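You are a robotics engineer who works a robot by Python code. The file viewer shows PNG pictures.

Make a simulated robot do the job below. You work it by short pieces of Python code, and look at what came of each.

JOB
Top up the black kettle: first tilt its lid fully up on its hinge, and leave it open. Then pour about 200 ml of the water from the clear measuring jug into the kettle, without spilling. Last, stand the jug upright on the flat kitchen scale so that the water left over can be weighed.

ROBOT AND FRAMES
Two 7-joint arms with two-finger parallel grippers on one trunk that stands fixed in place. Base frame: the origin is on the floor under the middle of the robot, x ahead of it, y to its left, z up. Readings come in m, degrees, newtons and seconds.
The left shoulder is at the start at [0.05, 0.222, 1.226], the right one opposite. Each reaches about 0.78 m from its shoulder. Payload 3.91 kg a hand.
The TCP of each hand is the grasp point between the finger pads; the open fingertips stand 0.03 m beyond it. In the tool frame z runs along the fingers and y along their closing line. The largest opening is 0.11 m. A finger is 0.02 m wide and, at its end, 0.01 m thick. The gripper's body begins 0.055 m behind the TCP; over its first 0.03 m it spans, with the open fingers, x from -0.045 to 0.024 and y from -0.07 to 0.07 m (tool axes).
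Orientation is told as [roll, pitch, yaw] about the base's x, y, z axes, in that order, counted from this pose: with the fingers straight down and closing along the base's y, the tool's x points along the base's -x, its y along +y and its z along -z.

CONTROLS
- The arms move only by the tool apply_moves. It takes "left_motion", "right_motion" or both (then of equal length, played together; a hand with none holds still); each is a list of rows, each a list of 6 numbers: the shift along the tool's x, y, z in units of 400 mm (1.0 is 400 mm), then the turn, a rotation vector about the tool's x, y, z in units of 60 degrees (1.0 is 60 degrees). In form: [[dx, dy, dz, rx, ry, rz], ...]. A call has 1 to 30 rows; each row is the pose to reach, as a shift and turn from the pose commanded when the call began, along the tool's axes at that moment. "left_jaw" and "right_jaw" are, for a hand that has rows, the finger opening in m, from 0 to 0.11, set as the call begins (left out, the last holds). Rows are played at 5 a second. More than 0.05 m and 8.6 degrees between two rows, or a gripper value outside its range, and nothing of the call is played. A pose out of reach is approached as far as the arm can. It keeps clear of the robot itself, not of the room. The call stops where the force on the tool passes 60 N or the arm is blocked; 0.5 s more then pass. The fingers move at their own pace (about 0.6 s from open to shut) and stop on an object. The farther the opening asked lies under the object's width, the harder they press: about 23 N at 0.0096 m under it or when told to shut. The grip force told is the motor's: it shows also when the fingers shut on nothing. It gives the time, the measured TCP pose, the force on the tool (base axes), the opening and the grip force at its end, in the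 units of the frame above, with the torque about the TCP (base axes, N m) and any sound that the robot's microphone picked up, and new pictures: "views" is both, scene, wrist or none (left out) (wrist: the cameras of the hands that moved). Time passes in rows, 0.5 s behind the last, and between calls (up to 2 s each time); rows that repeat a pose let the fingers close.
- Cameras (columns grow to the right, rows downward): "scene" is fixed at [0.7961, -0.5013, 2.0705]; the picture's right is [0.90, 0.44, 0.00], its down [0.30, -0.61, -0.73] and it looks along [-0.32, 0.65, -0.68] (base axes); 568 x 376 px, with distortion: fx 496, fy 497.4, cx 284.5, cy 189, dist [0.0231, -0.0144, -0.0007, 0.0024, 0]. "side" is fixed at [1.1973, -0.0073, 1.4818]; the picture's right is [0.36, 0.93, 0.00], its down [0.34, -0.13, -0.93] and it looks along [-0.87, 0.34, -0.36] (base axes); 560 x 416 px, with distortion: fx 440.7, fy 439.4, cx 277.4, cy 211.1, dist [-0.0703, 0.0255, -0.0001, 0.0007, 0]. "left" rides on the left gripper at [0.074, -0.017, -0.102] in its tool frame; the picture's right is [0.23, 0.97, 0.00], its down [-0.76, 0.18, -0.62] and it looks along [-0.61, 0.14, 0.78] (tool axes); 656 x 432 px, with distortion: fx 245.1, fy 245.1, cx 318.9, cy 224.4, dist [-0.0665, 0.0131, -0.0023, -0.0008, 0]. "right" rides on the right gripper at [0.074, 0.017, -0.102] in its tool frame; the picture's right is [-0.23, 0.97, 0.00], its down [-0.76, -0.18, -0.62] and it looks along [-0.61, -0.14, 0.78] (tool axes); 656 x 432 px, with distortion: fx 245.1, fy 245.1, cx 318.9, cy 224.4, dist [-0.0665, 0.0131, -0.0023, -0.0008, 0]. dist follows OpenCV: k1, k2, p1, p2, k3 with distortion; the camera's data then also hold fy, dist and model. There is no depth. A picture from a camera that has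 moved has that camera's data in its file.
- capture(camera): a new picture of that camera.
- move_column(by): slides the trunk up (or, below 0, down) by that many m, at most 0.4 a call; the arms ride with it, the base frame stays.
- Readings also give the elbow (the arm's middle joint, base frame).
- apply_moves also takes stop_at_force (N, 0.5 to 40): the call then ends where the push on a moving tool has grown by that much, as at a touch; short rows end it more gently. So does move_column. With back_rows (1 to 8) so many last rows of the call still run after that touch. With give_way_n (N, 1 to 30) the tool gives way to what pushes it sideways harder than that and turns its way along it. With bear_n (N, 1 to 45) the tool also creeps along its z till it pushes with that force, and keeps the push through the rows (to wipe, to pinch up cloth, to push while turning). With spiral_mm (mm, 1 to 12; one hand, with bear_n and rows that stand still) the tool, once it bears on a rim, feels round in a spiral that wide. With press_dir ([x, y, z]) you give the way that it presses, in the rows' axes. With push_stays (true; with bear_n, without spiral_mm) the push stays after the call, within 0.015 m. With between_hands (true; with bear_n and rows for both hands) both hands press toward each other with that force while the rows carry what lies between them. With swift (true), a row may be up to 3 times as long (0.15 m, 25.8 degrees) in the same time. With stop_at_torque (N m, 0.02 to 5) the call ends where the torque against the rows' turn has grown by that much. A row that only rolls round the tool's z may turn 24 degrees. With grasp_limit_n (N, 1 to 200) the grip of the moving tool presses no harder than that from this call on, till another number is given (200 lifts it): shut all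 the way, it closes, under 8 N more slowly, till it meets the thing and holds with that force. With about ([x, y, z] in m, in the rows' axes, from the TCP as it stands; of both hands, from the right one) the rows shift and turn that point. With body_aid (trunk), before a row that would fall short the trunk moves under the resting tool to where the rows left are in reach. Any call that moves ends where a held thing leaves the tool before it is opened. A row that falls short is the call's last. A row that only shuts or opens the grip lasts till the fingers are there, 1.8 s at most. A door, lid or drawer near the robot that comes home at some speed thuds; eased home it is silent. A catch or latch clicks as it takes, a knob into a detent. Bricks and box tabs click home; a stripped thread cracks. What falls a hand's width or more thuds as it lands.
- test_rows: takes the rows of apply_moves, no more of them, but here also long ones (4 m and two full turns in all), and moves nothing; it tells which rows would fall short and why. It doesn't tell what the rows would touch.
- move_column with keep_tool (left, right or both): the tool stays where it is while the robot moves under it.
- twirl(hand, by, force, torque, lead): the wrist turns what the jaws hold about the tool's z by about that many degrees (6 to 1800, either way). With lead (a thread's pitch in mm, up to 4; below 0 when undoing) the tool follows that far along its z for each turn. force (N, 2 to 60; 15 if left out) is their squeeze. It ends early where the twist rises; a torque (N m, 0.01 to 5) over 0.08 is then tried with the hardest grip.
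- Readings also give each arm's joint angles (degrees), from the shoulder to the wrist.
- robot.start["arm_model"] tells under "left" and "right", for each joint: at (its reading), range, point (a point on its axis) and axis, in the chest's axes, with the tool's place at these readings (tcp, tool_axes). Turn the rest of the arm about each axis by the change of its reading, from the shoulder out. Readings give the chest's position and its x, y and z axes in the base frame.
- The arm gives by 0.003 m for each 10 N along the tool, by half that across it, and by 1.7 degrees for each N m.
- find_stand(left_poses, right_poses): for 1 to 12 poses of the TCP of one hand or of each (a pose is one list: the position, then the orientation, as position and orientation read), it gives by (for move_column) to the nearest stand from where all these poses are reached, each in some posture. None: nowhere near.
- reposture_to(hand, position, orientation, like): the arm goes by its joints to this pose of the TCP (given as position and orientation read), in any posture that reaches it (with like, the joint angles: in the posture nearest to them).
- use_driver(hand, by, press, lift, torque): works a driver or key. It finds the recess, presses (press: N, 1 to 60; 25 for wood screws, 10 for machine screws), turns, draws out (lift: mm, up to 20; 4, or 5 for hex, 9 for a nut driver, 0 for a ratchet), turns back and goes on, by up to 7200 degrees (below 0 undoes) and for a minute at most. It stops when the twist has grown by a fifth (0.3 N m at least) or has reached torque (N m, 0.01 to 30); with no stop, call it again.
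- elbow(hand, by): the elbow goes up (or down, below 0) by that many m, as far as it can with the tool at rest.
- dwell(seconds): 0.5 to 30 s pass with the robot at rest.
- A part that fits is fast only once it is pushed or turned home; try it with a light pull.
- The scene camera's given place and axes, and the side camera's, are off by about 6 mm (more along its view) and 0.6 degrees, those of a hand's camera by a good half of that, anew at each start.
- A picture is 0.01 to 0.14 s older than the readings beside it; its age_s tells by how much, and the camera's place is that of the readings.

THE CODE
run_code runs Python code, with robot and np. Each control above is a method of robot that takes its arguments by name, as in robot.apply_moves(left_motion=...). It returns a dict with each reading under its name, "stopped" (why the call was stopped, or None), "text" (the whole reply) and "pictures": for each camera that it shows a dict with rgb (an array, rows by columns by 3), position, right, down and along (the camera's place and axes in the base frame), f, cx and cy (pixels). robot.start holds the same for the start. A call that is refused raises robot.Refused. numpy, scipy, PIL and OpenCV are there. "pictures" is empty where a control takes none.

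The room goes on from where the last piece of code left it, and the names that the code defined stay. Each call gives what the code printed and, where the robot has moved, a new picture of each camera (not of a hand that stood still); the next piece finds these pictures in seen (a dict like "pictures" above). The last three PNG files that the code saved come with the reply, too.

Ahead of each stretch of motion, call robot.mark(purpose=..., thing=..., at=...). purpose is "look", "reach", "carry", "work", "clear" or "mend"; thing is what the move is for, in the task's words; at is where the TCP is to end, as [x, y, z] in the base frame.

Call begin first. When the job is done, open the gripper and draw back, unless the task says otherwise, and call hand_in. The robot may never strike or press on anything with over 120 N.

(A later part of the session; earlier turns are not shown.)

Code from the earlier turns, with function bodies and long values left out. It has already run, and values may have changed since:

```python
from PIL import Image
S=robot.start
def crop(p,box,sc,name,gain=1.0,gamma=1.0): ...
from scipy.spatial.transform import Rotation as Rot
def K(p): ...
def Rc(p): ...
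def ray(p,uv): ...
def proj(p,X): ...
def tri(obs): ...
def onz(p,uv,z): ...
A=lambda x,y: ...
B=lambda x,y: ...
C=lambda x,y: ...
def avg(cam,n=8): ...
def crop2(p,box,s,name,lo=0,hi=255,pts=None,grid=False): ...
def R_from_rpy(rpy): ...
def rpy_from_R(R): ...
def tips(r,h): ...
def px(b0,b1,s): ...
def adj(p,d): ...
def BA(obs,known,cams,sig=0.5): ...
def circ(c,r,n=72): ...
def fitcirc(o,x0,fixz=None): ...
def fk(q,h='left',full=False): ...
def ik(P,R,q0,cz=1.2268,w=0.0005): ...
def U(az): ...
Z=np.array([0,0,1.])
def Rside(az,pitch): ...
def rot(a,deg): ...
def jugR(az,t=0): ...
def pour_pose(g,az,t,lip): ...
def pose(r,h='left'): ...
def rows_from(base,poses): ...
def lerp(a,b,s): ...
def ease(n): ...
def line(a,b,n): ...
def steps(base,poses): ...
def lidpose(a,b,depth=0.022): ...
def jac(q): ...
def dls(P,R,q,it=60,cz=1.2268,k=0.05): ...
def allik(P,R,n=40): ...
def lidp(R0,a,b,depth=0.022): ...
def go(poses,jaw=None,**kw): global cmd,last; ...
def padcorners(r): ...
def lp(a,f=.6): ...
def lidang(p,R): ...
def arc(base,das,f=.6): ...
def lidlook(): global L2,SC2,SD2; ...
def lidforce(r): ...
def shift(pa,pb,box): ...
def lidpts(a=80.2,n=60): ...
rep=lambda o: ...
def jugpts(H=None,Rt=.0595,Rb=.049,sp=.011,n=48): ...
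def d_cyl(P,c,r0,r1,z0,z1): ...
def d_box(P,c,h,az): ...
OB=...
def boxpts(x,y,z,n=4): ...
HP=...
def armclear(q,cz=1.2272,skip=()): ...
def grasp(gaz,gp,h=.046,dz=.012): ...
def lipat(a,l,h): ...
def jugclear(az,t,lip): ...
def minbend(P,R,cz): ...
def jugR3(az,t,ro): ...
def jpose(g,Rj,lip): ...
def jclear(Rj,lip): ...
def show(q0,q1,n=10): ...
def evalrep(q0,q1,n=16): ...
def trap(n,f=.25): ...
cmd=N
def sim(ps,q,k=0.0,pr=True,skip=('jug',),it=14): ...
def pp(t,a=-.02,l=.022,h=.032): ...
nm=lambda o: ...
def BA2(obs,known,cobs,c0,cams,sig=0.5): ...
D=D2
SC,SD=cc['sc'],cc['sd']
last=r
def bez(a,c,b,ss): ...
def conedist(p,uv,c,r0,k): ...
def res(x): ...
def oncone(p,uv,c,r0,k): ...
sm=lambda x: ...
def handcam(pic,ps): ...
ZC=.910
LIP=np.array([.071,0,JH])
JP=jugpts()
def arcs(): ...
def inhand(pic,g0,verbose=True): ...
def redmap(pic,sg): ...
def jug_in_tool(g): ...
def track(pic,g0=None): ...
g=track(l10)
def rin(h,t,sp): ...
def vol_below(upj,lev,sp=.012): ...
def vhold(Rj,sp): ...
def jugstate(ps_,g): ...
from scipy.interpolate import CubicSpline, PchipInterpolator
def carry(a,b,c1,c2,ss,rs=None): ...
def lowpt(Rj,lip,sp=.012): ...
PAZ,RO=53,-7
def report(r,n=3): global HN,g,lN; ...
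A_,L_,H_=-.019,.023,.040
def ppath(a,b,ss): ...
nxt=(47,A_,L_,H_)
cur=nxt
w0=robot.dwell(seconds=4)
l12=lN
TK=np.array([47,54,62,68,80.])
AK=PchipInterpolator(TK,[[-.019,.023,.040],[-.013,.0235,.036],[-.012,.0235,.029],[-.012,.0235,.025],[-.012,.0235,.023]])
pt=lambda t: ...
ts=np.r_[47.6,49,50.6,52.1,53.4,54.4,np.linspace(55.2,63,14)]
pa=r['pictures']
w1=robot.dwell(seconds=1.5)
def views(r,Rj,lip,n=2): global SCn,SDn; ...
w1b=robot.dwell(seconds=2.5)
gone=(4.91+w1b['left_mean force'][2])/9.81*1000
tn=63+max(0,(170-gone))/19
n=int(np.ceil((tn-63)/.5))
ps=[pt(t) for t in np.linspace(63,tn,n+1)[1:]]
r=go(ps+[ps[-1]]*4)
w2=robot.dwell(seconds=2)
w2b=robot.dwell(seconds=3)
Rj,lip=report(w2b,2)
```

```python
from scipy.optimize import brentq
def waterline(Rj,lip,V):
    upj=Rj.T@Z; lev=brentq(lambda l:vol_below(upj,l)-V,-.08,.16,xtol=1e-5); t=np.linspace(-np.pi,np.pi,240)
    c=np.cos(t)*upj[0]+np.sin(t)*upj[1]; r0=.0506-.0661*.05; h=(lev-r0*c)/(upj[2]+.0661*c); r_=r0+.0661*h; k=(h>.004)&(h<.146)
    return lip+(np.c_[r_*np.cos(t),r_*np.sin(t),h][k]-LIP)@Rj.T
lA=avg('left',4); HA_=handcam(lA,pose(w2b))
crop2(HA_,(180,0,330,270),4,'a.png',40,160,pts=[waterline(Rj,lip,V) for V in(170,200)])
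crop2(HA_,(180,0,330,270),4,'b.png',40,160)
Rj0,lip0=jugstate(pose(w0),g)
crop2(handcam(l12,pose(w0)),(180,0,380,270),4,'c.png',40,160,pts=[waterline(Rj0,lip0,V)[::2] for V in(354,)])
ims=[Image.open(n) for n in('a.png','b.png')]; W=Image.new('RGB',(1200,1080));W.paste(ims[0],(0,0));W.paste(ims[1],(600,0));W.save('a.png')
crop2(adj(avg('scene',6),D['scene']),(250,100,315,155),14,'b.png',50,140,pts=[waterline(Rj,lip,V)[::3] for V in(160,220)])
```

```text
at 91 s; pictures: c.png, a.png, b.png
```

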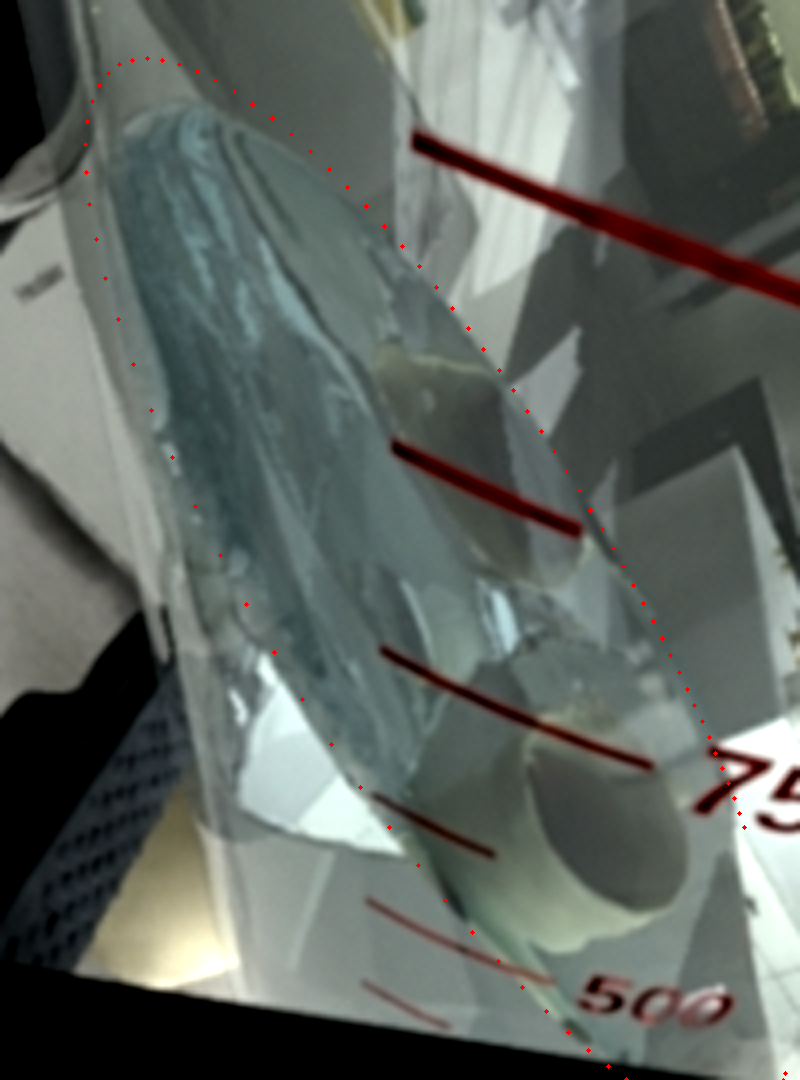

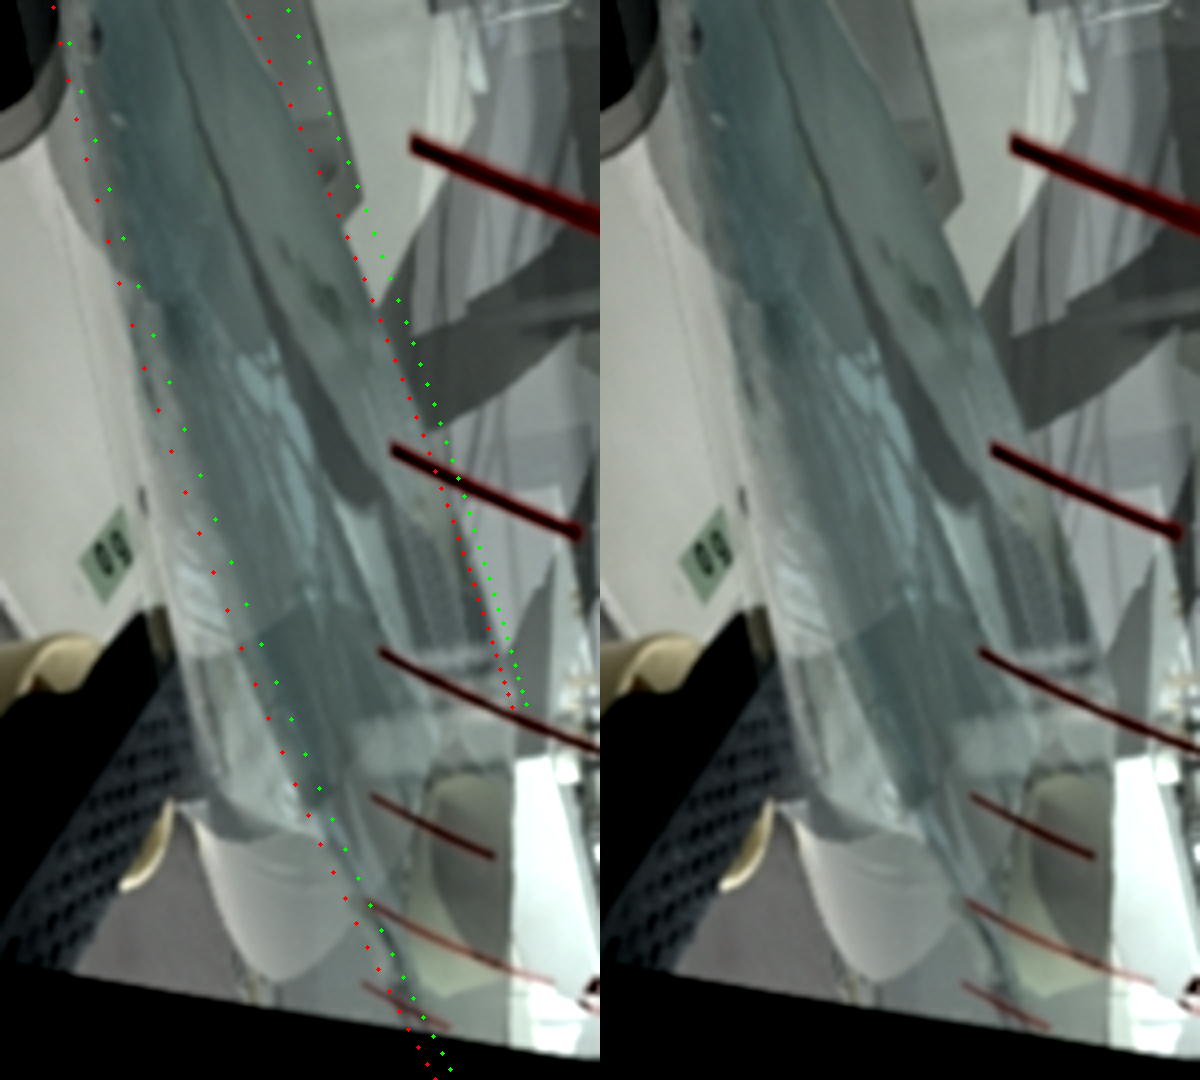

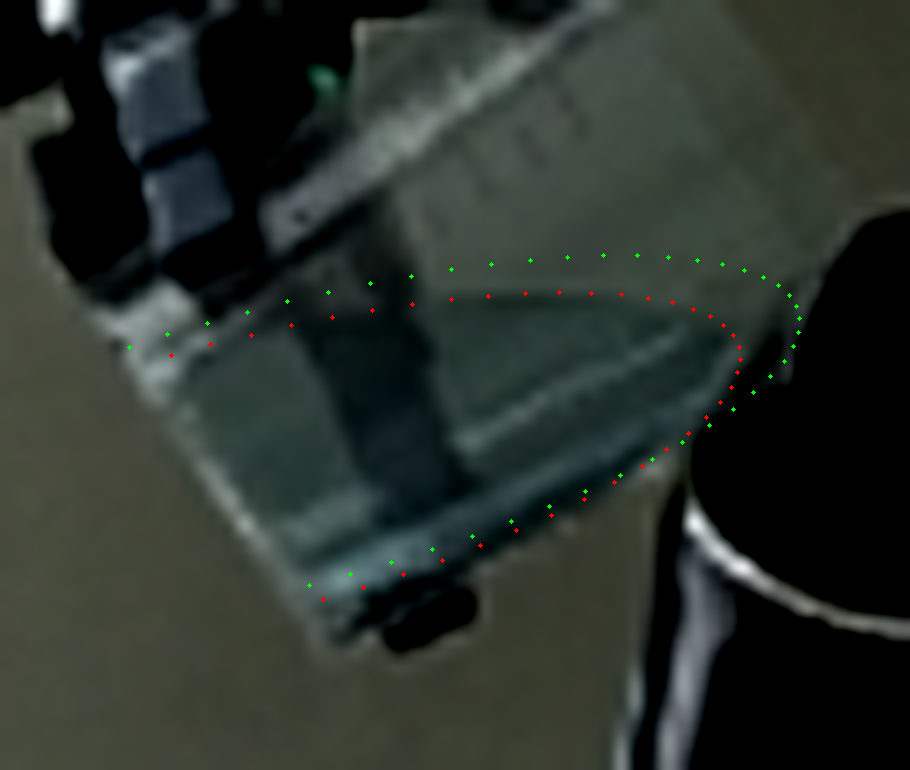

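```python
w3=robot.dwell(seconds=5); print(w3['time'],w3['left_mean force'],w3['right_mean force'],(4.91+w3['left_mean force'][2])/9.81*1000)
Rj,lip=report(w3,1)
crop2(HN,(180,0,330,270),4,'a.png',40,160,pts=[waterline(Rj,lip,V) for V in(170,200)])
```

```text
98.3 [0.03, 0.03, -3.13] [0.01, 0.03, -0.03] 181.44750254841998
rms 0.106 lip shift mm [ 0.2  0.2 -0.5] grip shift [0.3 0.2 0.1] turn [-0.24  0.5   0.04]
tilt 66.63 az 53.2 lip a,l,h [-0.0106  0.0238  0.0259] {'lid': 0.0108, 'kettle': 0.0185, 'mug': 0.1322, 'switch': 0.1667} holds 137 251
at 99 s; pictures: scene, side, a.png
```

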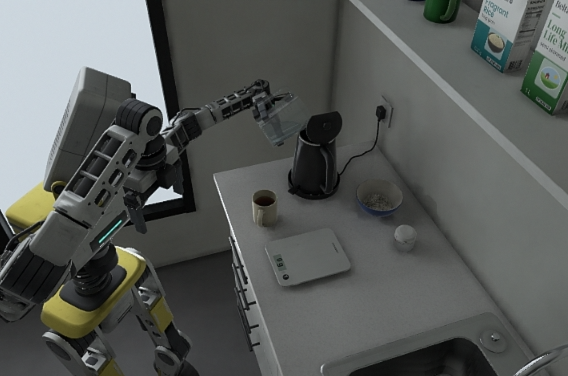

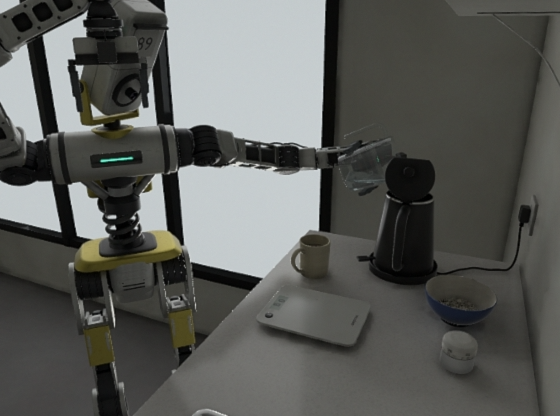

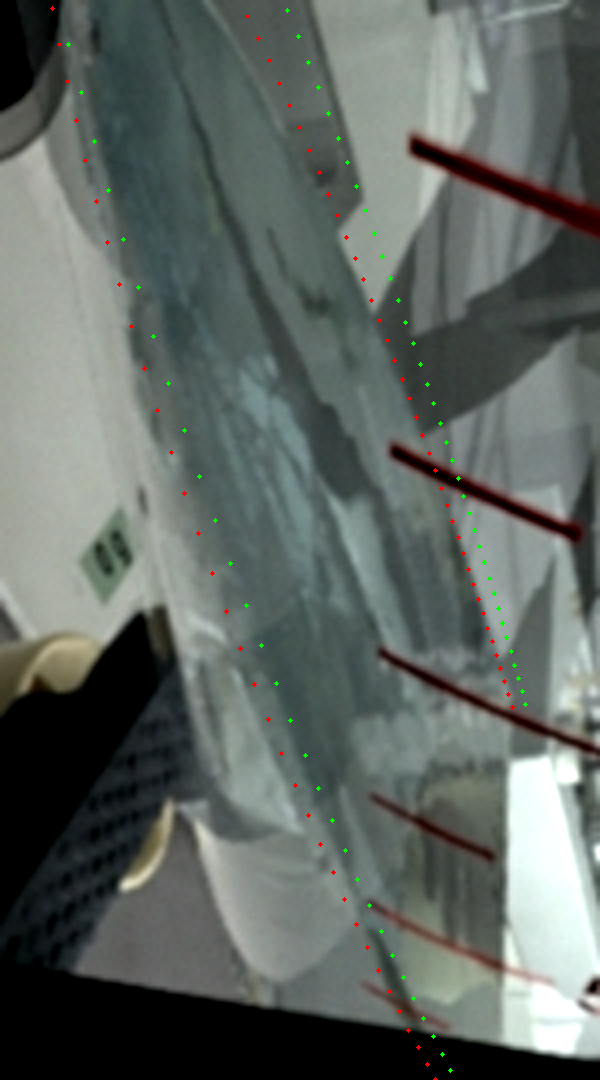

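```python
ts=np.r_[67.3,68.5,69.4,[69.4]*11,69.4+(47-69.4)*trap(12,.3)]
ps=[pt(t) for t in ts]; print(steps(cmd,ps))
r=go(ps); tcur=47
w4=robot.dwell(seconds=4); print(w4['time'],w4['left_mean force'],(4.91+w4['left_mean force'][2])/9.81*1000)
Rj,lip=report(w4,3); views(w4,Rj,lip,3)
crop2(HN,(180,0,380,270),4,'c.png',40,160,pts=[waterline(Rj,lip,V)[::2] for V in(140,170)])
```

```text
(np.float64(0.003933347535380285), np.float64(2.3772833101384885))
t 106.7 stop None pos [0.2118 0.5984 1.1344] err mm [ 1.4  1.1 -0.4] deg [ 0.1 -0.1 -0.1] F [0.5, 0.4, -2.8] T [-0.01, 0.02, 0.03] open 0.1084 22.7 q [-45.8, 59.6, 72.4, 60.0, -34.1, 110.2, -37.3]
{"left joints allow a turn about the tool's z of": [140.0, -220.0]}
110.7 [-0.04, 0.01, -3.04] 190.6218144750255
rms 0.103 lip shift mm [ 0.2  0.  -0.9] grip shift [0.5 0.  0.2] turn [-0.06  0.65  0.01]
tilt 46.94 az 53.0 lip a,l,h [-0.0171  0.0229  0.0398] {'lid': 0.0105, 'kettle': 0.0147, 'mug': 0.1087, 'switch': 0.1341} holds 561 670
at 111 s; pictures: scene, left, side, a.png, b.png, c.png
```

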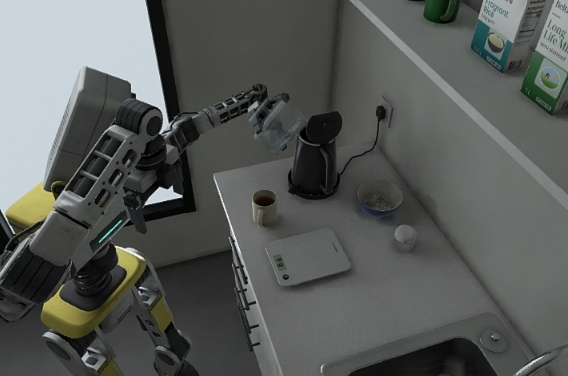

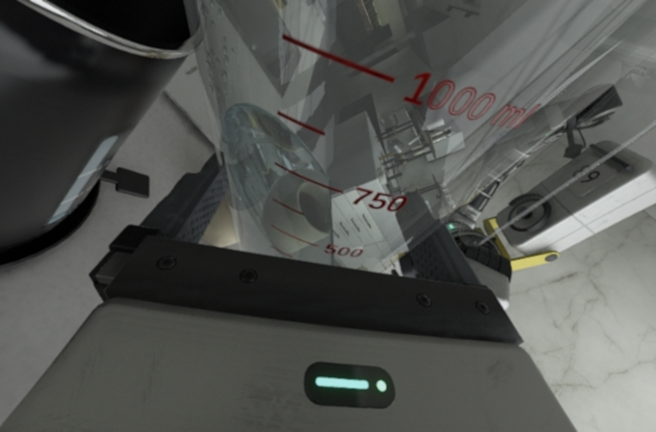

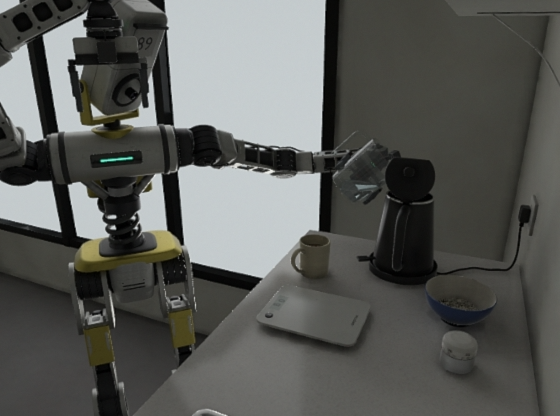

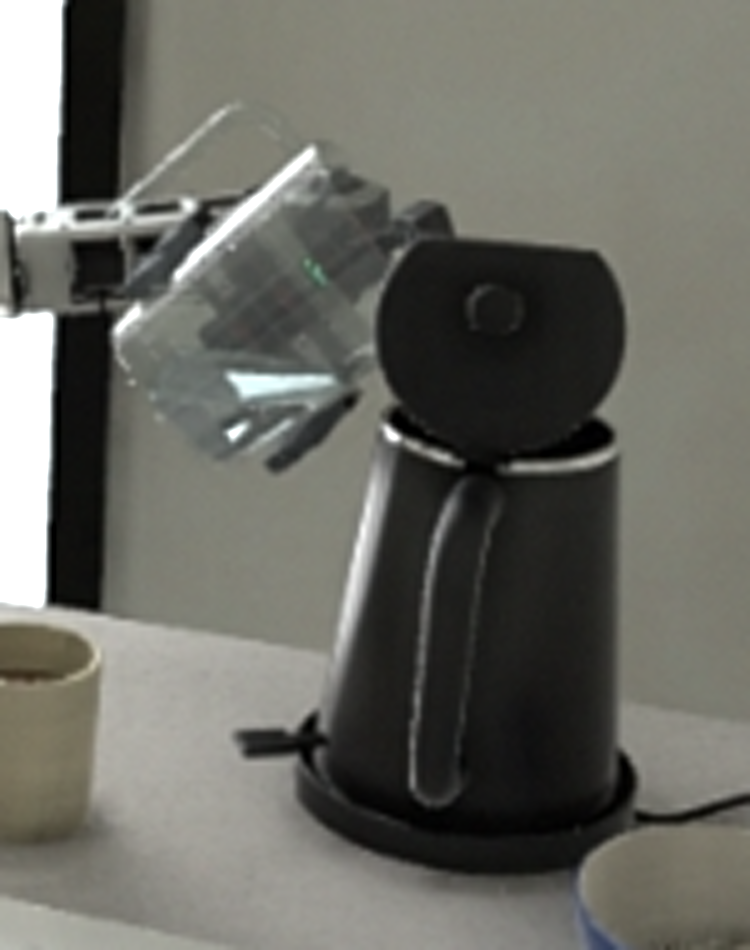

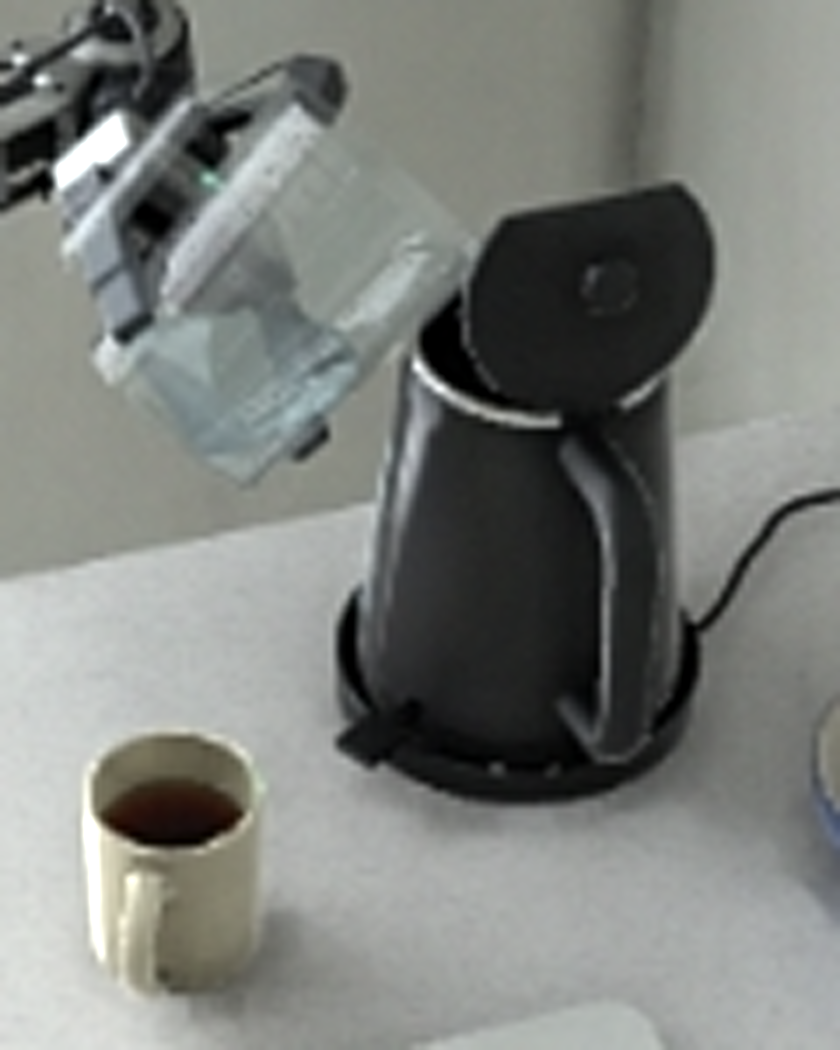

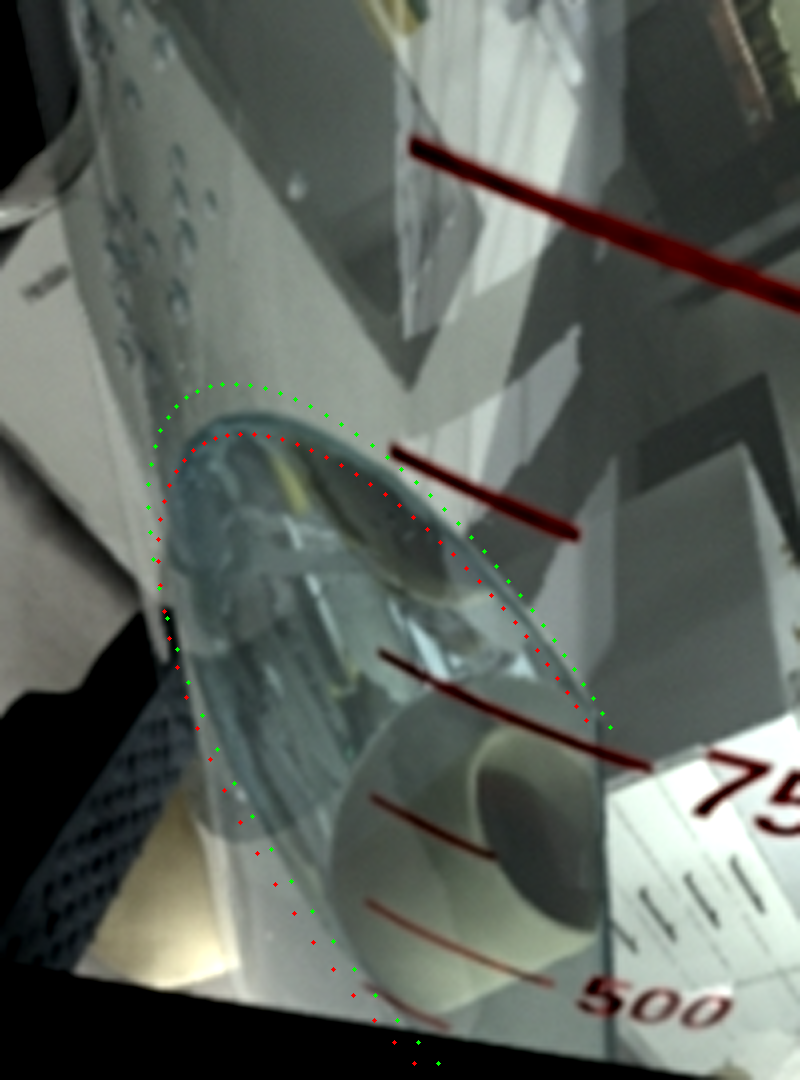

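```python
ZS=.930
cs=np.array([(onz(SC,A(*a),ZS)+onz(SD,B(*b),ZS))/2 for a,b in zip([(135,578),(402,505),(490,675),(205,750)],[(185,492),(532,572),(455,748),(58,640)])]); SCEN=cs.mean(0); print(cs,SCEN)
print('mug rim',fitcirc([(SC,A(*q)) for q in[(90,392),(138,360),(186,392),(138,425)]]+[(SD,B(*q)) for q in[(241,320),(298,298),(360,325),(303,347)]],[.264,.453,1.0,.04])[0])
OB['mug']=lambda P:np.minimum(d_cyl(P,[.265,.453],.041,.042,ZC,1.006),np.minimum(d_cyl(P,[.283,.389],.011,.011,ZC,.982),d_cyl(P,[.279,.403],.01,.01,ZC,.994)))
OB['button']=lambda P:d_cyl(P,[.432,.266],.01,.01,ZC,.933)
def placepose(xy,haz,dz=0):
    zj=g[1][:,2]; Rj=rot(Z,haz-np.degrees(np.arctan2(zj[1],zj[0]))); return np.r_[xy,ZS+dz]+Rj@g[0],Rj@g[1]
q_now=np.array(w4['left_joint angles'])
def backpath(PL):
    top=(PL[0]+Z*.02,PL[1])
    a=ppath((47,A_,L_,H_),(22,-.062,.02,.085),[.03,.12,.3,.52,.76,1.])
    s0=(a[-1][0],pp(0)[1]); n=24
    b=carry(s0,top,[.25,.43,1.19],[top[0][0]-.03,top[0][1]-.02,1.17],trap(n,.3),lambda s:sm(s/.85))
    b=[(P,R@pp(0)[1].T@pp(22*(1-np.sin(np.pi/2*min(1,(i+1)/7))))[1]) for i,(P,R) in enumerate(b)]
    return a+b
for off in(0,.012):
  for haz in(10,16,22,28,36):
    xy=(SCEN+U(45)*.010+U(-45)*off)[:2]; PL=placepose(xy,haz); ps=backpath(PL); q=q_now; cl=[];w=0
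    for P,R in ps+[PL]:
        q,e,er=dls(P,R,q,12,k=.02); cl.append(armclear(q,skip=['jug','scale'])); w=max(w,e)
    print(off,haz,q.round(),round(w,4),(fk(q,full=True)[2][3]+Z*1.2272).round(3),min(cl,key=lambda c:c[1]),robot.test_rows(left_motion=rows_from(cmd,ps[1:]+[PL]))['text'][:170])
```

```text
[[0.3196 0.3475 0.93  ]
 [0.4726 0.5019 0.93  ]
 [0.5926 0.38   0.93  ]
 [0.4377 0.2292 0.93  ]] [0.4556 0.3647 0.93  ]
mug rim [0.2655 0.4534 1.005  0.0371]
0 10 [ -14.    8.   19.  120. -162.   34.   -5.] 0.0036 [-0.003  0.272  0.938] ('mug', np.float64(0.004)) every row is in reach
0 16 [  -6.  -12.   29.  121. -161.   39.  -26.] 0.0204 [0.039 0.168 0.934] ('mug', np.float64(0.019)) left hand would fall short: row 18, 19, 20, 21, 22, 23, 24, 25, 26, 27, 28, 29, 30 (row 18: joint 4 at its end (1 is at the shoulder); short by 0.008 m and 2.0 degrees; a
0 22 [   1.  -23.   35.  121. -164.   38.  -35.] 0.0435 [0.07  0.116 0.949] ('counter', np.float64(0.029)) left hand would fall short: row 17, 18, 19, 20, 21, 22, 23, 24, 25, 26, 27, 28, 29, 30 (row 17: joint 4 at its end (1 is at the shoulder); short by 0.003 m and 1.0 degree
0 28 [   5.  -23.   38.  122. -164.   34.  -37.] 0.0941 [0.09  0.117 0.951] ('mug', np.float64(0.031)) left hand would fall short: row 17, 18, 19, 20, 21, 22, 23, 24, 25, 26, 27, 28, 29, 30 (row 17: joint 4 at its end (1 is at the shoulder); short by 0.014 m and 4.0 degree
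0 36 [ 100.   45. -147.  120. -164.   96.  147.] 0.0874 [0.269 0.423 1.248] ('counter', np.float64(0.018)) left hand would fall short: row 16, 17, 18, 19, 20, 21, 22, 23, 24, 25, 26, 27, 28, 29, 30 (row 16: joint 4 at its end (1 is at the shoulder); short by 0.004 m and 1.0 de
0.012 10 [ -11.    4.   20.  120. -162.   36.   -9.] 0.0064 [0.011 0.251 0.933] ('mug', np.float64(0.013)) every row is in reach
0.012 16 [  -2.  -17.   31.  120. -161.   40.  -32.] 0.026 [0.055 0.147 0.939] ('counter', np.float64(0.025)) left hand would fall short: row 18, 19, 20, 21, 22, 23, 24, 25, 26, 27, 28, 29, 30 (row 18: joint 4 at its end (1 is at the shoulder); short by 0.011 m and 3.0 degrees; a
0.012 22 [   2.  -23.   35.  120. -164.   37.  -36.] 0.0527 [0.077 0.116 0.95 ] ('counter', np.float64(0.034)) left hand would fall short: row 17, 18, 19, 20, 21, 22, 23, 24, 25, 26, 27, 28, 29, 30 (row 17: joint 4 at its end (1 is at the shoulder); short by 0.006 m and 2.0 degree
0.012 28 [   7.  -23.   38.  121. -164.   33.  -39.] 0.1233 [0.097 0.117 0.952] ('button', np.float64(0.011)) left hand would fall short: row 17, 18, 19, 20, 21, 22, 23, 24, 25, 26, 27, 28, 29, 30 (row 17: joint 4 at its end (1 is at the shoulder); short by 0.018 m and 5.0 degree
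0.012 36 [ 100.   42. -147.  118. -164.   96.  148.] 0.0827 [0.277 0.414 1.248] ('button', np.float64(0.017)) left hand would fall short: row 16, 17, 18, 19, 20, 21, 22, 23, 24, 25, 26, 27, 28, 29, 30 (row 16: joint 4 at its end (1 is at the shoulder); short by 0.006 m and 2.0 de
at 111 s; pictures: scene, side
```

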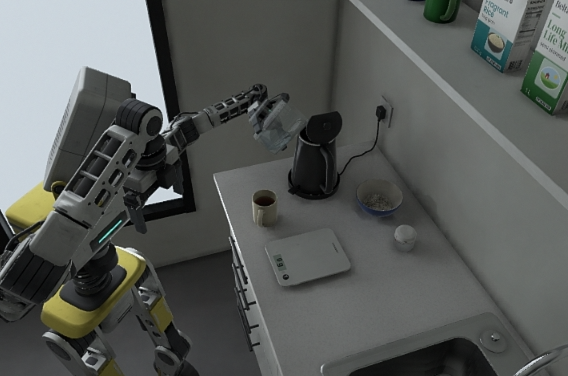

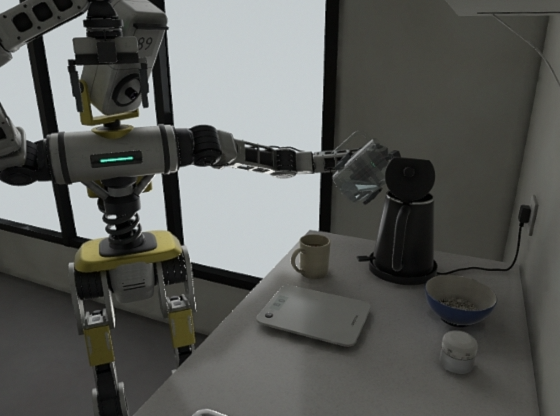

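```python
OB['jscale']=OB['scale']; del OB['jscale']
def jclear2(ps_):
    Rj,lip=jugstate(ps_,g); P=lip+(JP-LIP)@Rj.T; d={k:round(float(OB[k](P).min()),3) for k in('lid','kettle','mug','khandle')}; k=min(d,key=d.get); return k,d[k]
def backpath(PL,zm,lean,ztop=.045,n=24,ym=.37):
    top=(PL[0]+Z*ztop,PL[1])
    a=ppath((47,A_,L_,H_),(22,-.062,.02,.085),[.03,.12,.3,.52,.76,1.])
    s0=(a[-1][0],pp(0)[1]); ss=trap(n,.28)
    b=carry(s0,top,[.25,.44,zm+.02],[top[0][0]-.01,ym,zm],ss,lambda s:s**1.15)
    out=[]
    for i,((P,R),s) in enumerate(zip(b,ss)):
        R=rot(R[:,1],lean*sm((s-.1)/.45)*(1-sm((s-.7)/.3)))@R
        out.append((P,R@pp(0)[1].T@pp(22*(1-np.sin(np.pi/2*min(1,(i+1)/7))))[1]))
    return a+out
xy=(SCEN+U(45)*.008+U(-45)*.003)[:2]
for haz in(32,):
  for zm in(1.07,1.10):
    for lean in(0,10,18,25):
        PL=placepose(xy,haz); ps=backpath(PL,zm,lean); q=q_now; cl=[];w=0;qs_=[]
        for P,R in ps+[PL]:
            q,e,er=dls(P,R,q,12,k=.02); cl.append(armclear(q,skip=['jug','scale'])); w=max(w,e);qs_.append(q)
        qs_=np.array(qs_)
        print(zm,lean,np.round(steps(cmd,ps),3),q.round(),round(w,3),'j5min',qs_[:,4].min().round(),(fk(q,full=True)[2][3]+Z*1.2272).round(3),min(cl,key=lambda c:c[1]),min([jclear2(p_) for p_ in ps[6:]],key=lambda c:c[1]),robot.test_rows(left_motion=rows_from(cmd,ps[1:]+[PL]))['text'][:150])
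```

```text
1.07 0 [0.024 6.   ] [   9.  -23.   41.  122. -164.   31.  -41.] 0.092 j5min -164.0 [0.107 0.118 0.954] ('mug', np.float64(0.031)) ('mug', 0.037) left hand would fall short: row 23, 24, 25, 26, 27, 28, 29, 30 (row 23: the arm would meet the robot's body; short by 0.006 m and 2.0 degrees; another
1.07 10 [0.024 6.   ] [   9.  -23.   41.  122. -164.   31.  -41.] 0.092 j5min -164.0 [0.107 0.118 0.954] ('mug', np.float64(0.02)) ('mug', 0.033) every row is in reach
1.07 18 [0.024 6.053] [   9.  -23.   41.  122. -164.   31.  -41.] 0.092 j5min -164.0 [0.107 0.118 0.954] ('mug', np.float64(0.008)) ('mug', 0.032) every row is in reach
1.07 25 [0.024 7.415] [   9.  -23.   41.  122. -164.   31.  -41.] 0.092 j5min -164.0 [0.107 0.118 0.954] ('mug', np.float64(-0.001)) ('mug', 0.031) every row is in reach
1.1 0 [0.023 6.   ] [   9.  -23.   41.  122. -164.   31.  -41.] 0.092 j5min -164.0 [0.107 0.118 0.954] ('mug', np.float64(0.031)) ('lid', 0.047) left hand would fall short: row 23, 24, 25, 26, 27, 28, 29, 30 (row 23: the arm would meet the robot's body; short by 0.008 m and 2.0 degrees; another
1.1 10 [0.023 6.   ] [   9.  -23.   41.  122. -164.   31.  -41.] 0.092 j5min -164.0 [0.107 0.118 0.954] ('mug', np.float64(0.031)) ('lid', 0.047) left hand would fall short: row 23, 24, 25, 26, 27, 28, 29, 30 (row 23: the arm would meet the robot's body; short by 0.006 m and 2.0 degrees; another
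1.1 18 [0.023 6.053] [   9.  -23.   41.  122. -164.   31.  -41.] 0.092 j5min -164.0 [0.107 0.118 0.954] ('mug', np.float64(0.028)) ('lid', 0.047) left hand would fall short: row 23, 24, 25, 26, 27, 28, 29, 30 (row 23: the arm would meet the robot's body; short by 0.008 m and 3.0 degrees; another
1.1 25 [0.023 7.415] [   9.  -23.   41.  122. -164.   31.  -41.] 0.092 j5min -164.0 [0.107 0.118 0.954] ('mug', np.float64(0.018)) ('lid', 0.047) every row is in reach
at 111 s; pictures: scene, side
```

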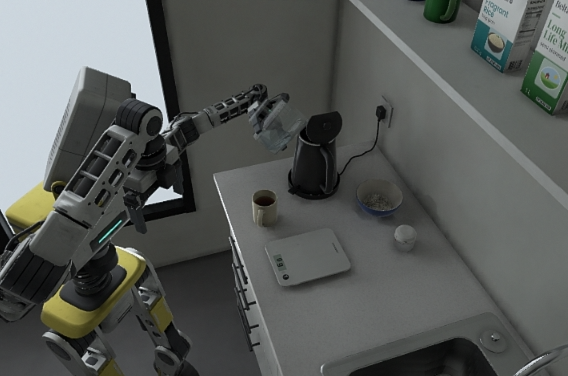

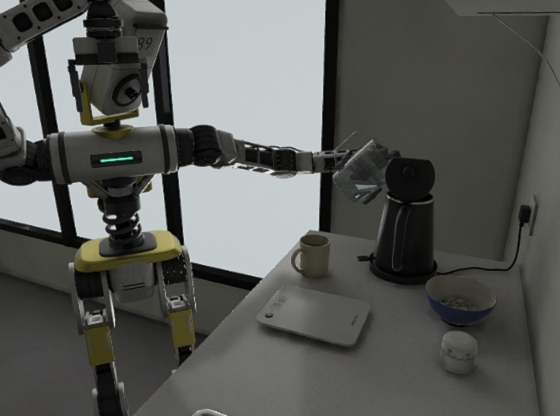

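```python
def hpose(P,haz,lean):
    R=placepose([0,0],haz)[1]; return np.array(P,float),rot(R[:,1],lean)@R
def spline(keys,tk,n,f=.25):
    Pk=CubicSpline(tk,[k[0] for k in keys],bc_type='natural'); Rb=keys[len(keys)//2][1]
    Vk=PchipInterpolator(tk,[Rot.from_matrix(k[1]@Rb.T).as_rotvec() for k in keys])
    return [(Pk(s*tk[-1]),Rot.from_rotvec(Vk(s*tk[-1])).as_matrix()@Rb) for s in trap(n,f)]
I1=hpose([.355,.455,1.092],-19,10); print(I1[1][:,2])
k1_=pp(24,-.064,.02,.082)
k2_=hpose([.235,.515,1.112],-32,3); k2_=(k2_[0],rot(np.cross(Z,U(PAZ)),5)@k2_[1])
ps=spline([cmd,k1_,k2_,I1],[0,1,2,3.2],19); print(steps(cmd,ps))
q=q_now
for P,R in ps:
    q,e,er=dls(P,R,q,12,k=.02); print(P.round(3),q.round(),(fk(q,full=True)[2][3]+Z*1.2272).round(3),armclear(q,skip=['jug']),jclear2((P,R)))
print(robot.test_rows(left_motion=rows_from(cmd,ps))['text'])
PL=placepose(xy,32); TOP=(PL[0]+Z*.035,PL[1])
ps2=spline([I1,hpose([.44,.40,1.083],-4,10),hpose([.458,.365,1.05],18,4),TOP],[0,1,2,3],10)
print(robot.test_rows(left_motion=rows_from(cmd,ps+ps2+[PL]))['text'])
```

```text
[ 0.9422 -0.3243 -0.0845]
(np.float64(0.02361816458574615), np.float64(5.100753182516837))
[0.209 0.597 1.135] [-46.  59.  73.  60. -35. 110. -37.] [-0.043  0.488  1.128] ('kettle', np.float64(0.035)) ('lid', 0.012)
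[0.206 0.597 1.134] [-45.  59.  74.  61. -36. 110. -39.] [-0.045  0.486  1.126] ('kettle', np.float64(0.036)) ('lid', 0.015)
[0.202 0.596 1.134] [-45.  58.  75.  62. -37. 111. -42.] [-0.048  0.484  1.123] ('kettle', np.float64(0.037)) ('lid', 0.021)
[0.197 0.594 1.133] [-45.  56.  77.  64. -39. 111. -45.] [-0.053  0.48   1.119] ('kettle', np.float64(0.04)) ('lid', 0.027)
[0.194 0.59  1.132] [-45.  55.  78.  67. -41. 110. -48.] [-0.057  0.476  1.113] ('kettle', np.float64(0.042)) ('lid', 0.034)
[0.192 0.584 1.13 ] [-44.  53.  79.  70. -42. 109. -51.] [-0.063  0.47   1.106] ('kettle', np.float64(0.046)) ('lid', 0.04)
[0.193 0.575 1.128] [-43.  50.  80.  74. -44. 107. -54.] [-0.068  0.464  1.097] ('kettle', np.float64(0.049)) ('lid', 0.044)
[0.198 0.563 1.125] [-43.  47.  80.  80. -46. 104. -56.] [-0.075  0.454  1.086] ('kettle', np.float64(0.053)) ('lid', 0.046)
[0.205 0.55  1.121] [-41.  43.  80.  87. -48.  99. -57.] [-0.082  0.441  1.073] ('kettle', np.float64(0.057)) ('lid', 0.049)
[0.215 0.535 1.118] [-40.  40.  80.  93. -51.  94. -58.] [-0.087  0.427  1.059] ('kettle', np.float64(0.061)) ('lid', 0.052)
[0.228 0.521 1.114] [-39.  36.  78.  99. -53.  89. -58.] [-0.089  0.415  1.046] ('kettle', np.float64(0.065)) ('lid', 0.056)
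[0.244 0.508 1.11 ] [-37.  34.  76. 104. -56.  84. -58.] [-0.087  0.404  1.035] ('kettle', np.float64(0.068)) ('lid', 0.056)
[0.262 0.496 1.106] [-35.  32.  73. 107. -58.  79. -57.] [-0.083  0.396  1.025] ('kettle', np.float64(0.07)) ('lid', 0.056)
[0.282 0.485 1.103] [-33.  30.  69. 111. -61.  74. -57.] [-0.078  0.389  1.015] ('mug', np.float64(0.064)) ('lid', 0.059)
[0.303 0.476 1.099] [-31.  29.  65. 113. -65.  69. -56.] [-0.07   0.384  1.007] ('mug', np.float64(0.055)) ('mug', 0.054)
[0.323 0.467 1.096] [-29.  29.  61. 115. -69.  64. -55.] [-0.062  0.381  1.001] ('mug', np.float64(0.05)) ('mug', 0.051)
[0.34  0.461 1.094] [-27.  28.  58. 116. -72.  60. -54.] [-0.055  0.379  0.996] ('mug', np.float64(0.047)) ('mug', 0.048)
[0.351 0.456 1.093] [-26.  28.  56. 116. -74.  57. -53.] [-0.05   0.378  0.993] ('mug', np.float64(0.045)) ('mug', 0.049)
[0.355 0.455 1.092] [-25.  28.  55. 117. -75.  56. -53.] [-0.048  0.377  0.992] ('mug', np.float64(0.044)) ('mug', 0.049)
every row is in reach
left hand would fall short: row 25, 26, 27, 28, 29, 30 (row 25: the arm would meet the robot's body; short by 0.005 m and 2.0 degrees; another posture of the arm reaches the last pose; with body_aid the robot looks for a place from which the rows are in reach)
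at 111 s; pictures: scene, side
```

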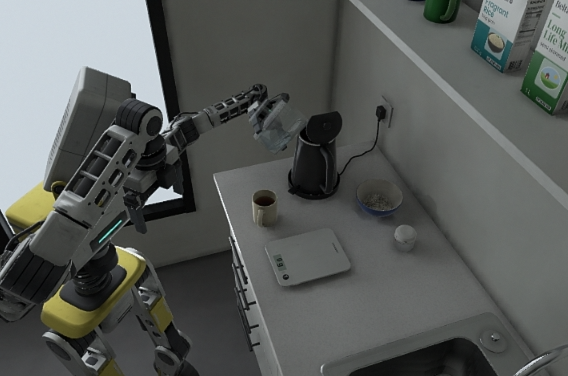

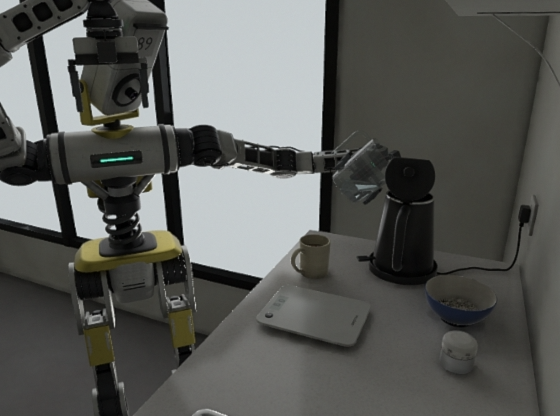

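```python
I1=hpose([.395,.432,1.092],-18,9)
ps=spline([cmd,k1_,k2_,I1],[0,1,2,3.5],21); print(steps(cmd,ps))
q=q_now;cl=[]
for P,R in ps:
    q,e,er=dls(P,R,q,12,k=.02); cl.append(min(armclear(q,skip=['jug'])[1],jclear2((P,R))[1]))
print(np.array(cl)); t=robot.test_rows(left_motion=rows_from(cmd,ps))['text'];print(t)
if min(cl)>.01 and min(cl[4:])>.025 and t.startswith('every'):
    robot.mark(purpose='carry',thing='clear measuring jug onto the kitchen scale',at=list(map(float,PL[0])))
    r=go(ps); print(r['left_elbow']); Rj,lip=report(r,2)
    for zc,lean in[(1.085,9),(1.075,12),(1.08,16)]:
        ps2=spline([cmd,hpose([.455,.39,zc],-6,lean),hpose([.46,.362,1.05],18,lean/2),TOP],[0,1,2,3],14)
        print(zc,lean,robot.test_rows(left_motion=rows_from(cmd,ps2+[PL]))['text'][:120])
    print('aligned elbow z',(cmd[0]-cmd[1][:,2]*.479))
```

```text
(np.float64(0.02530254708479763), np.float64(5.092424650901196))
[0.012 0.015 0.019 0.026 0.033 0.039 0.043 0.046 0.048 0.052 0.055 0.056 0.057 0.06  0.057 0.054 0.051 0.049 0.048 0.048 0.048]
every row is in reach
t 115.1 stop None pos [0.3949 0.4308 1.0933] err mm [-0.1 -1.2  1.3] deg [-0.2  0.1 -0.2] F [-0.1, 0.0, -2.8] T [0.02, 0.02, -0.02] open 0.1084 23.4 q [-25.1, 34.2, 45.6, 118.4, -81.4, 45.1, -46.0]
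{"left joints allow a turn about the tool's z of": [120.0, -270.0]}
[-0.0392, 0.4019, 1.0072]
rms 0.089 lip shift mm [ 0.1  0.1 -0.7] grip shift [0.3 0.1 0.2] turn [-0.09  0.59  0.03]
tilt 8.9 az 160.3 lip a,l,h [-0.0715 -0.1893  0.0845] {'lid': 0.1199, 'kettle': 0.1486, 'mug': 0.0767, 'switch': 0.1566} holds 1172 1168
1.085 9 every row is in reach
1.075 12 every row is in reach
1.08 16 every row is in reach
aligned elbow z [-0.0582  0.5792  1.1408]
at 115 s; pictures: scene, left, side
```

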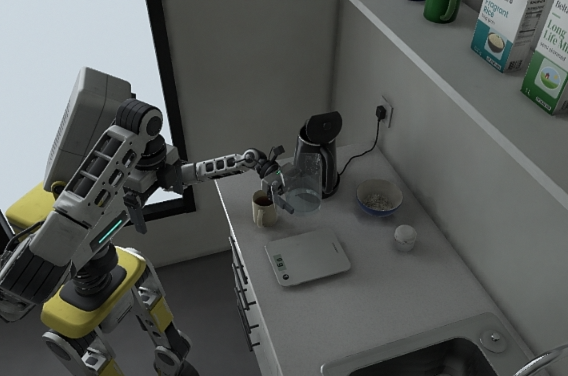

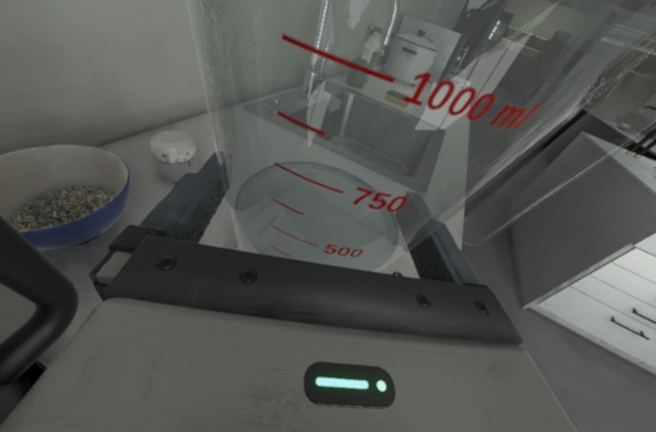

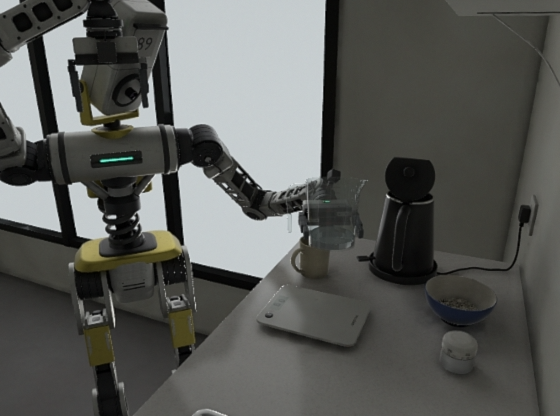

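```python
def swivel_clear(P,R):
    W=P-R[:,2]*.19; Sh=np.array([.05,.2222,1.2272]); d=np.linalg.norm(W-Sh); u=(W-Sh)/d; a=(d*d+.2983**2-.2887**2)/(2*d); rr=np.sqrt(.2983**2-a*a)
    e2=np.cross(Z,u);e2/=np.linalg.norm(e2); e1=np.cross(e2,u); e1*=-np.sign(e1[2]); out=[]
    for sw in(0,15,30,45,60,75,90):
        E=Sh+u*a+rr*(e1*np.cos(np.radians(sw))+e2*np.sin(np.radians(sw))); Q=E+np.linspace(0,1,30)[:,None]*(W-E)
        out.append(min(OB['mug'](Q).min(),OB['counter'](Q).min())-.04)
    return np.array(out).round(3), round(float(OB['mug'](P+HP@R.T).min()),3)
PL=placepose(xy,34); TOP=(PL[0]+Z*.03,PL[1])
ps2=spline([cmd,hpose([.455,.39,1.085],-6,9),hpose([.46,.362,1.05],18,4.5),TOP],[0,1,2,3],16)
for P,R in ps2+[PL]: print(P.round(3),*swivel_clear(P,R))
print(steps(cmd,ps2),robot.test_rows(left_motion=rows_from(cmd,ps2+[PL]))['text'])
qn=np.array(last['left_joint angles'])
for k in(0.0,.05,.15):
    q=qn;o=[]
    for P,R in ps2: 
        q,e,er=dls(P,R,q,14,k=k); o.append((int(q[4]),int(q[5])))
    print(k,o,q.round(),round(e,3))
# with a raised elbow
qe,e,er=dls(*cmd,[-47,55,50,118,-35,28,-70],k=0); print(qe.round(),fk(qe,full=True)[2][3]+Z*1.2272)
q=sim(ps2+[PL],qe,.02,skip=('jug','scale'))
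```

```text
[0.398 0.43  1.092] [0.031 0.041 0.052 0.061 0.066 0.067 0.067] 0.048
[0.408 0.424 1.092] [0.028 0.037 0.047 0.057 0.063 0.065 0.065] 0.049
[0.421 0.416 1.091] [0.026 0.033 0.042 0.052 0.06  0.065 0.065] 0.052
[0.435 0.407 1.09 ] [0.027 0.03  0.037 0.047 0.056 0.063 0.064] 0.059
[0.448 0.397 1.088] [0.03  0.03  0.035 0.043 0.052 0.061 0.061] 0.066
[0.456 0.388 1.084] [0.036 0.033 0.035 0.041 0.049 0.057 0.058] 0.072
[0.461 0.38  1.078] [0.046 0.042 0.04  0.043 0.049 0.056 0.058] 0.077
[0.463 0.373 1.071] [0.06  0.055 0.05  0.049 0.052 0.059 0.065] 0.073
[0.462 0.367 1.062] [0.072 0.068 0.062 0.056 0.056 0.062 0.07 ] 0.07
[0.46  0.363 1.052] [0.08  0.075 0.071 0.062 0.058 0.062 0.072] 0.069
[0.458 0.36  1.041] [0.085 0.079 0.073 0.066 0.058 0.06  0.07 ] 0.067
[0.456 0.359 1.029] [0.089 0.082 0.075 0.068 0.056 0.056 0.067] 0.062
[0.454 0.36  1.016] [0.088 0.082 0.075 0.067 0.054 0.051 0.063] 0.056
[0.453 0.36  1.005] [0.084 0.079 0.074 0.066 0.052 0.047 0.058] 0.052
[0.452 0.361 0.998] [0.081 0.076 0.072 0.065 0.051 0.045 0.055] 0.05
[0.451 0.361 0.995] [0.08  0.075 0.071 0.064 0.05  0.044 0.054] 0.049
[0.451 0.361 0.965] [0.059 0.057 0.057 0.059 0.048 0.035 0.038] 0.046
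(np.float64(0.01733156326051624), np.float64(6.292474205381148)) every row is in reach
0.0 [(-82, 44), (-85, 41), (-92, 37), (-102, 33), (-115, 32), (-128, 34), (-141, 38), (-154, 43), (-164, 46), (-164, 49), (-164, 47), (-164, 43), (-164, 40), (-164, 37), (-164, 35), (-164, 35)] [  13.  -23.   41.  128. -164.   35.  -42.] 0.112
0.05 [(-82, 44), (-86, 42), (-92, 38), (-102, 35), (-115, 34), (-127, 36), (-139, 40), (-152, 44), (-164, 47), (-164, 49), (-164, 47), (-164, 43), (-164, 40), (-164, 37), (-164, 35), (-164, 35)] [  13.  -23.   41.  128. -164.   35.  -42.] 0.113
0.15 [(-83, 45), (-87, 43), (-93, 40), (-103, 37), (-115, 36), (-126, 38), (-138, 43), (-150, 47), (-161, 49), (-164, 49), (-164, 47), (-164, 43), (-164, 40), (-164, 37), (-164, 35), (-164, 35)] [  13.  -23.   41.  128. -164.   35.  -43.] 0.114
[-53.  54.  48. 118. -42.  19. -72.] [-0.0727  0.4714  1.1186]
[0.398 0.43  1.092] [-53.  54.  47. 118. -43.  18. -71.] 0.0 [-0.07   0.473  1.119] ('mug', np.float64(0.048))
[0.408 0.424 1.092] [-52.  57.  45. 119. -44.  14. -69.] 0.0 [-0.062  0.478  1.123] ('mug', np.float64(0.049))
[0.421 0.416 1.091] [-53.  60.  42. 120. -45.   7. -67.] 0.0 [-0.049  0.488  1.134] ('mug', np.float64(0.052))
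[0.435 0.407 1.09 ] [-55.  66.  40. 121. -45.  -3. -65.] 0.0 [-0.03   0.499  1.151] ('mug', np.float64(0.058))
[0.448 0.397 1.088] [-56.  72.  38. 122. -42. -13. -65.] 0.0 [-0.009  0.509  1.169] ('mug', np.float64(0.057))
[0.456 0.388 1.084] [-56.  77.  34. 124. -39. -23. -67.] 0.0 [0.012 0.514 1.181] ('mug', np.float64(0.053))
[0.461 0.38  1.078] [-54.  83.  28. 126. -35. -35. -67.] 0.0 [0.037 0.519 1.196] ('mug', np.float64(0.054))
[0.463 0.373 1.071] [-52.  92.  21. 128. -31. -50. -64.] 0.0 [0.075 0.519 1.223] ('mug', np.float64(0.062))
[0.462 0.367 1.062] [-55. 104.  19. 130. -25. -65. -57.] 0.0 [0.124 0.51  1.255] ('mug', np.float64(0.07))
[0.46  0.363 1.052] [-60. 112.  21. 130. -19. -76. -53.] 0.0 [0.162 0.496 1.269] ('mug', np.float64(0.069))
[0.458 0.36  1.041] [-65. 118.  23. 129. -14. -83. -50.] 0.0 [0.189 0.482 1.272] ('mug', np.float64(0.068))
[0.456 0.359 1.029] [-66. 125.  22. 128.  -7. -88. -44.] 0.003 [0.218 0.463 1.282] ('mug', np.float64(0.065))
[0.454 0.36  1.016] [-66. 132.  19. 127.  -1. -92. -36.] 0.0092 [0.245 0.438 1.293] ('mug', np.float64(0.062))
[0.453 0.36  1.005] [-66. 138.  17. 125.   5. -93. -30.] 0.0144 [0.264 0.416 1.302] ('mug', np.float64(0.061))
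[0.452 0.361 0.998] [-66. 143.  15. 124.   9. -93. -25.] 0.0171 [0.277 0.398 1.307] ('button', np.float64(0.06))
[0.451 0.361 0.995] [-66. 145.  13. 124.  11. -93. -22.] 0.0158 [0.284 0.388 1.31 ] ('button', np.float64(0.057))
[0.451 0.361 0.965] [-66. 147.  12. 120.  12. -94. -17.] 0.0598 [0.288 0.381 1.312] ('button', np.float64(0.063))
at 115 s; pictures: scene, side
```

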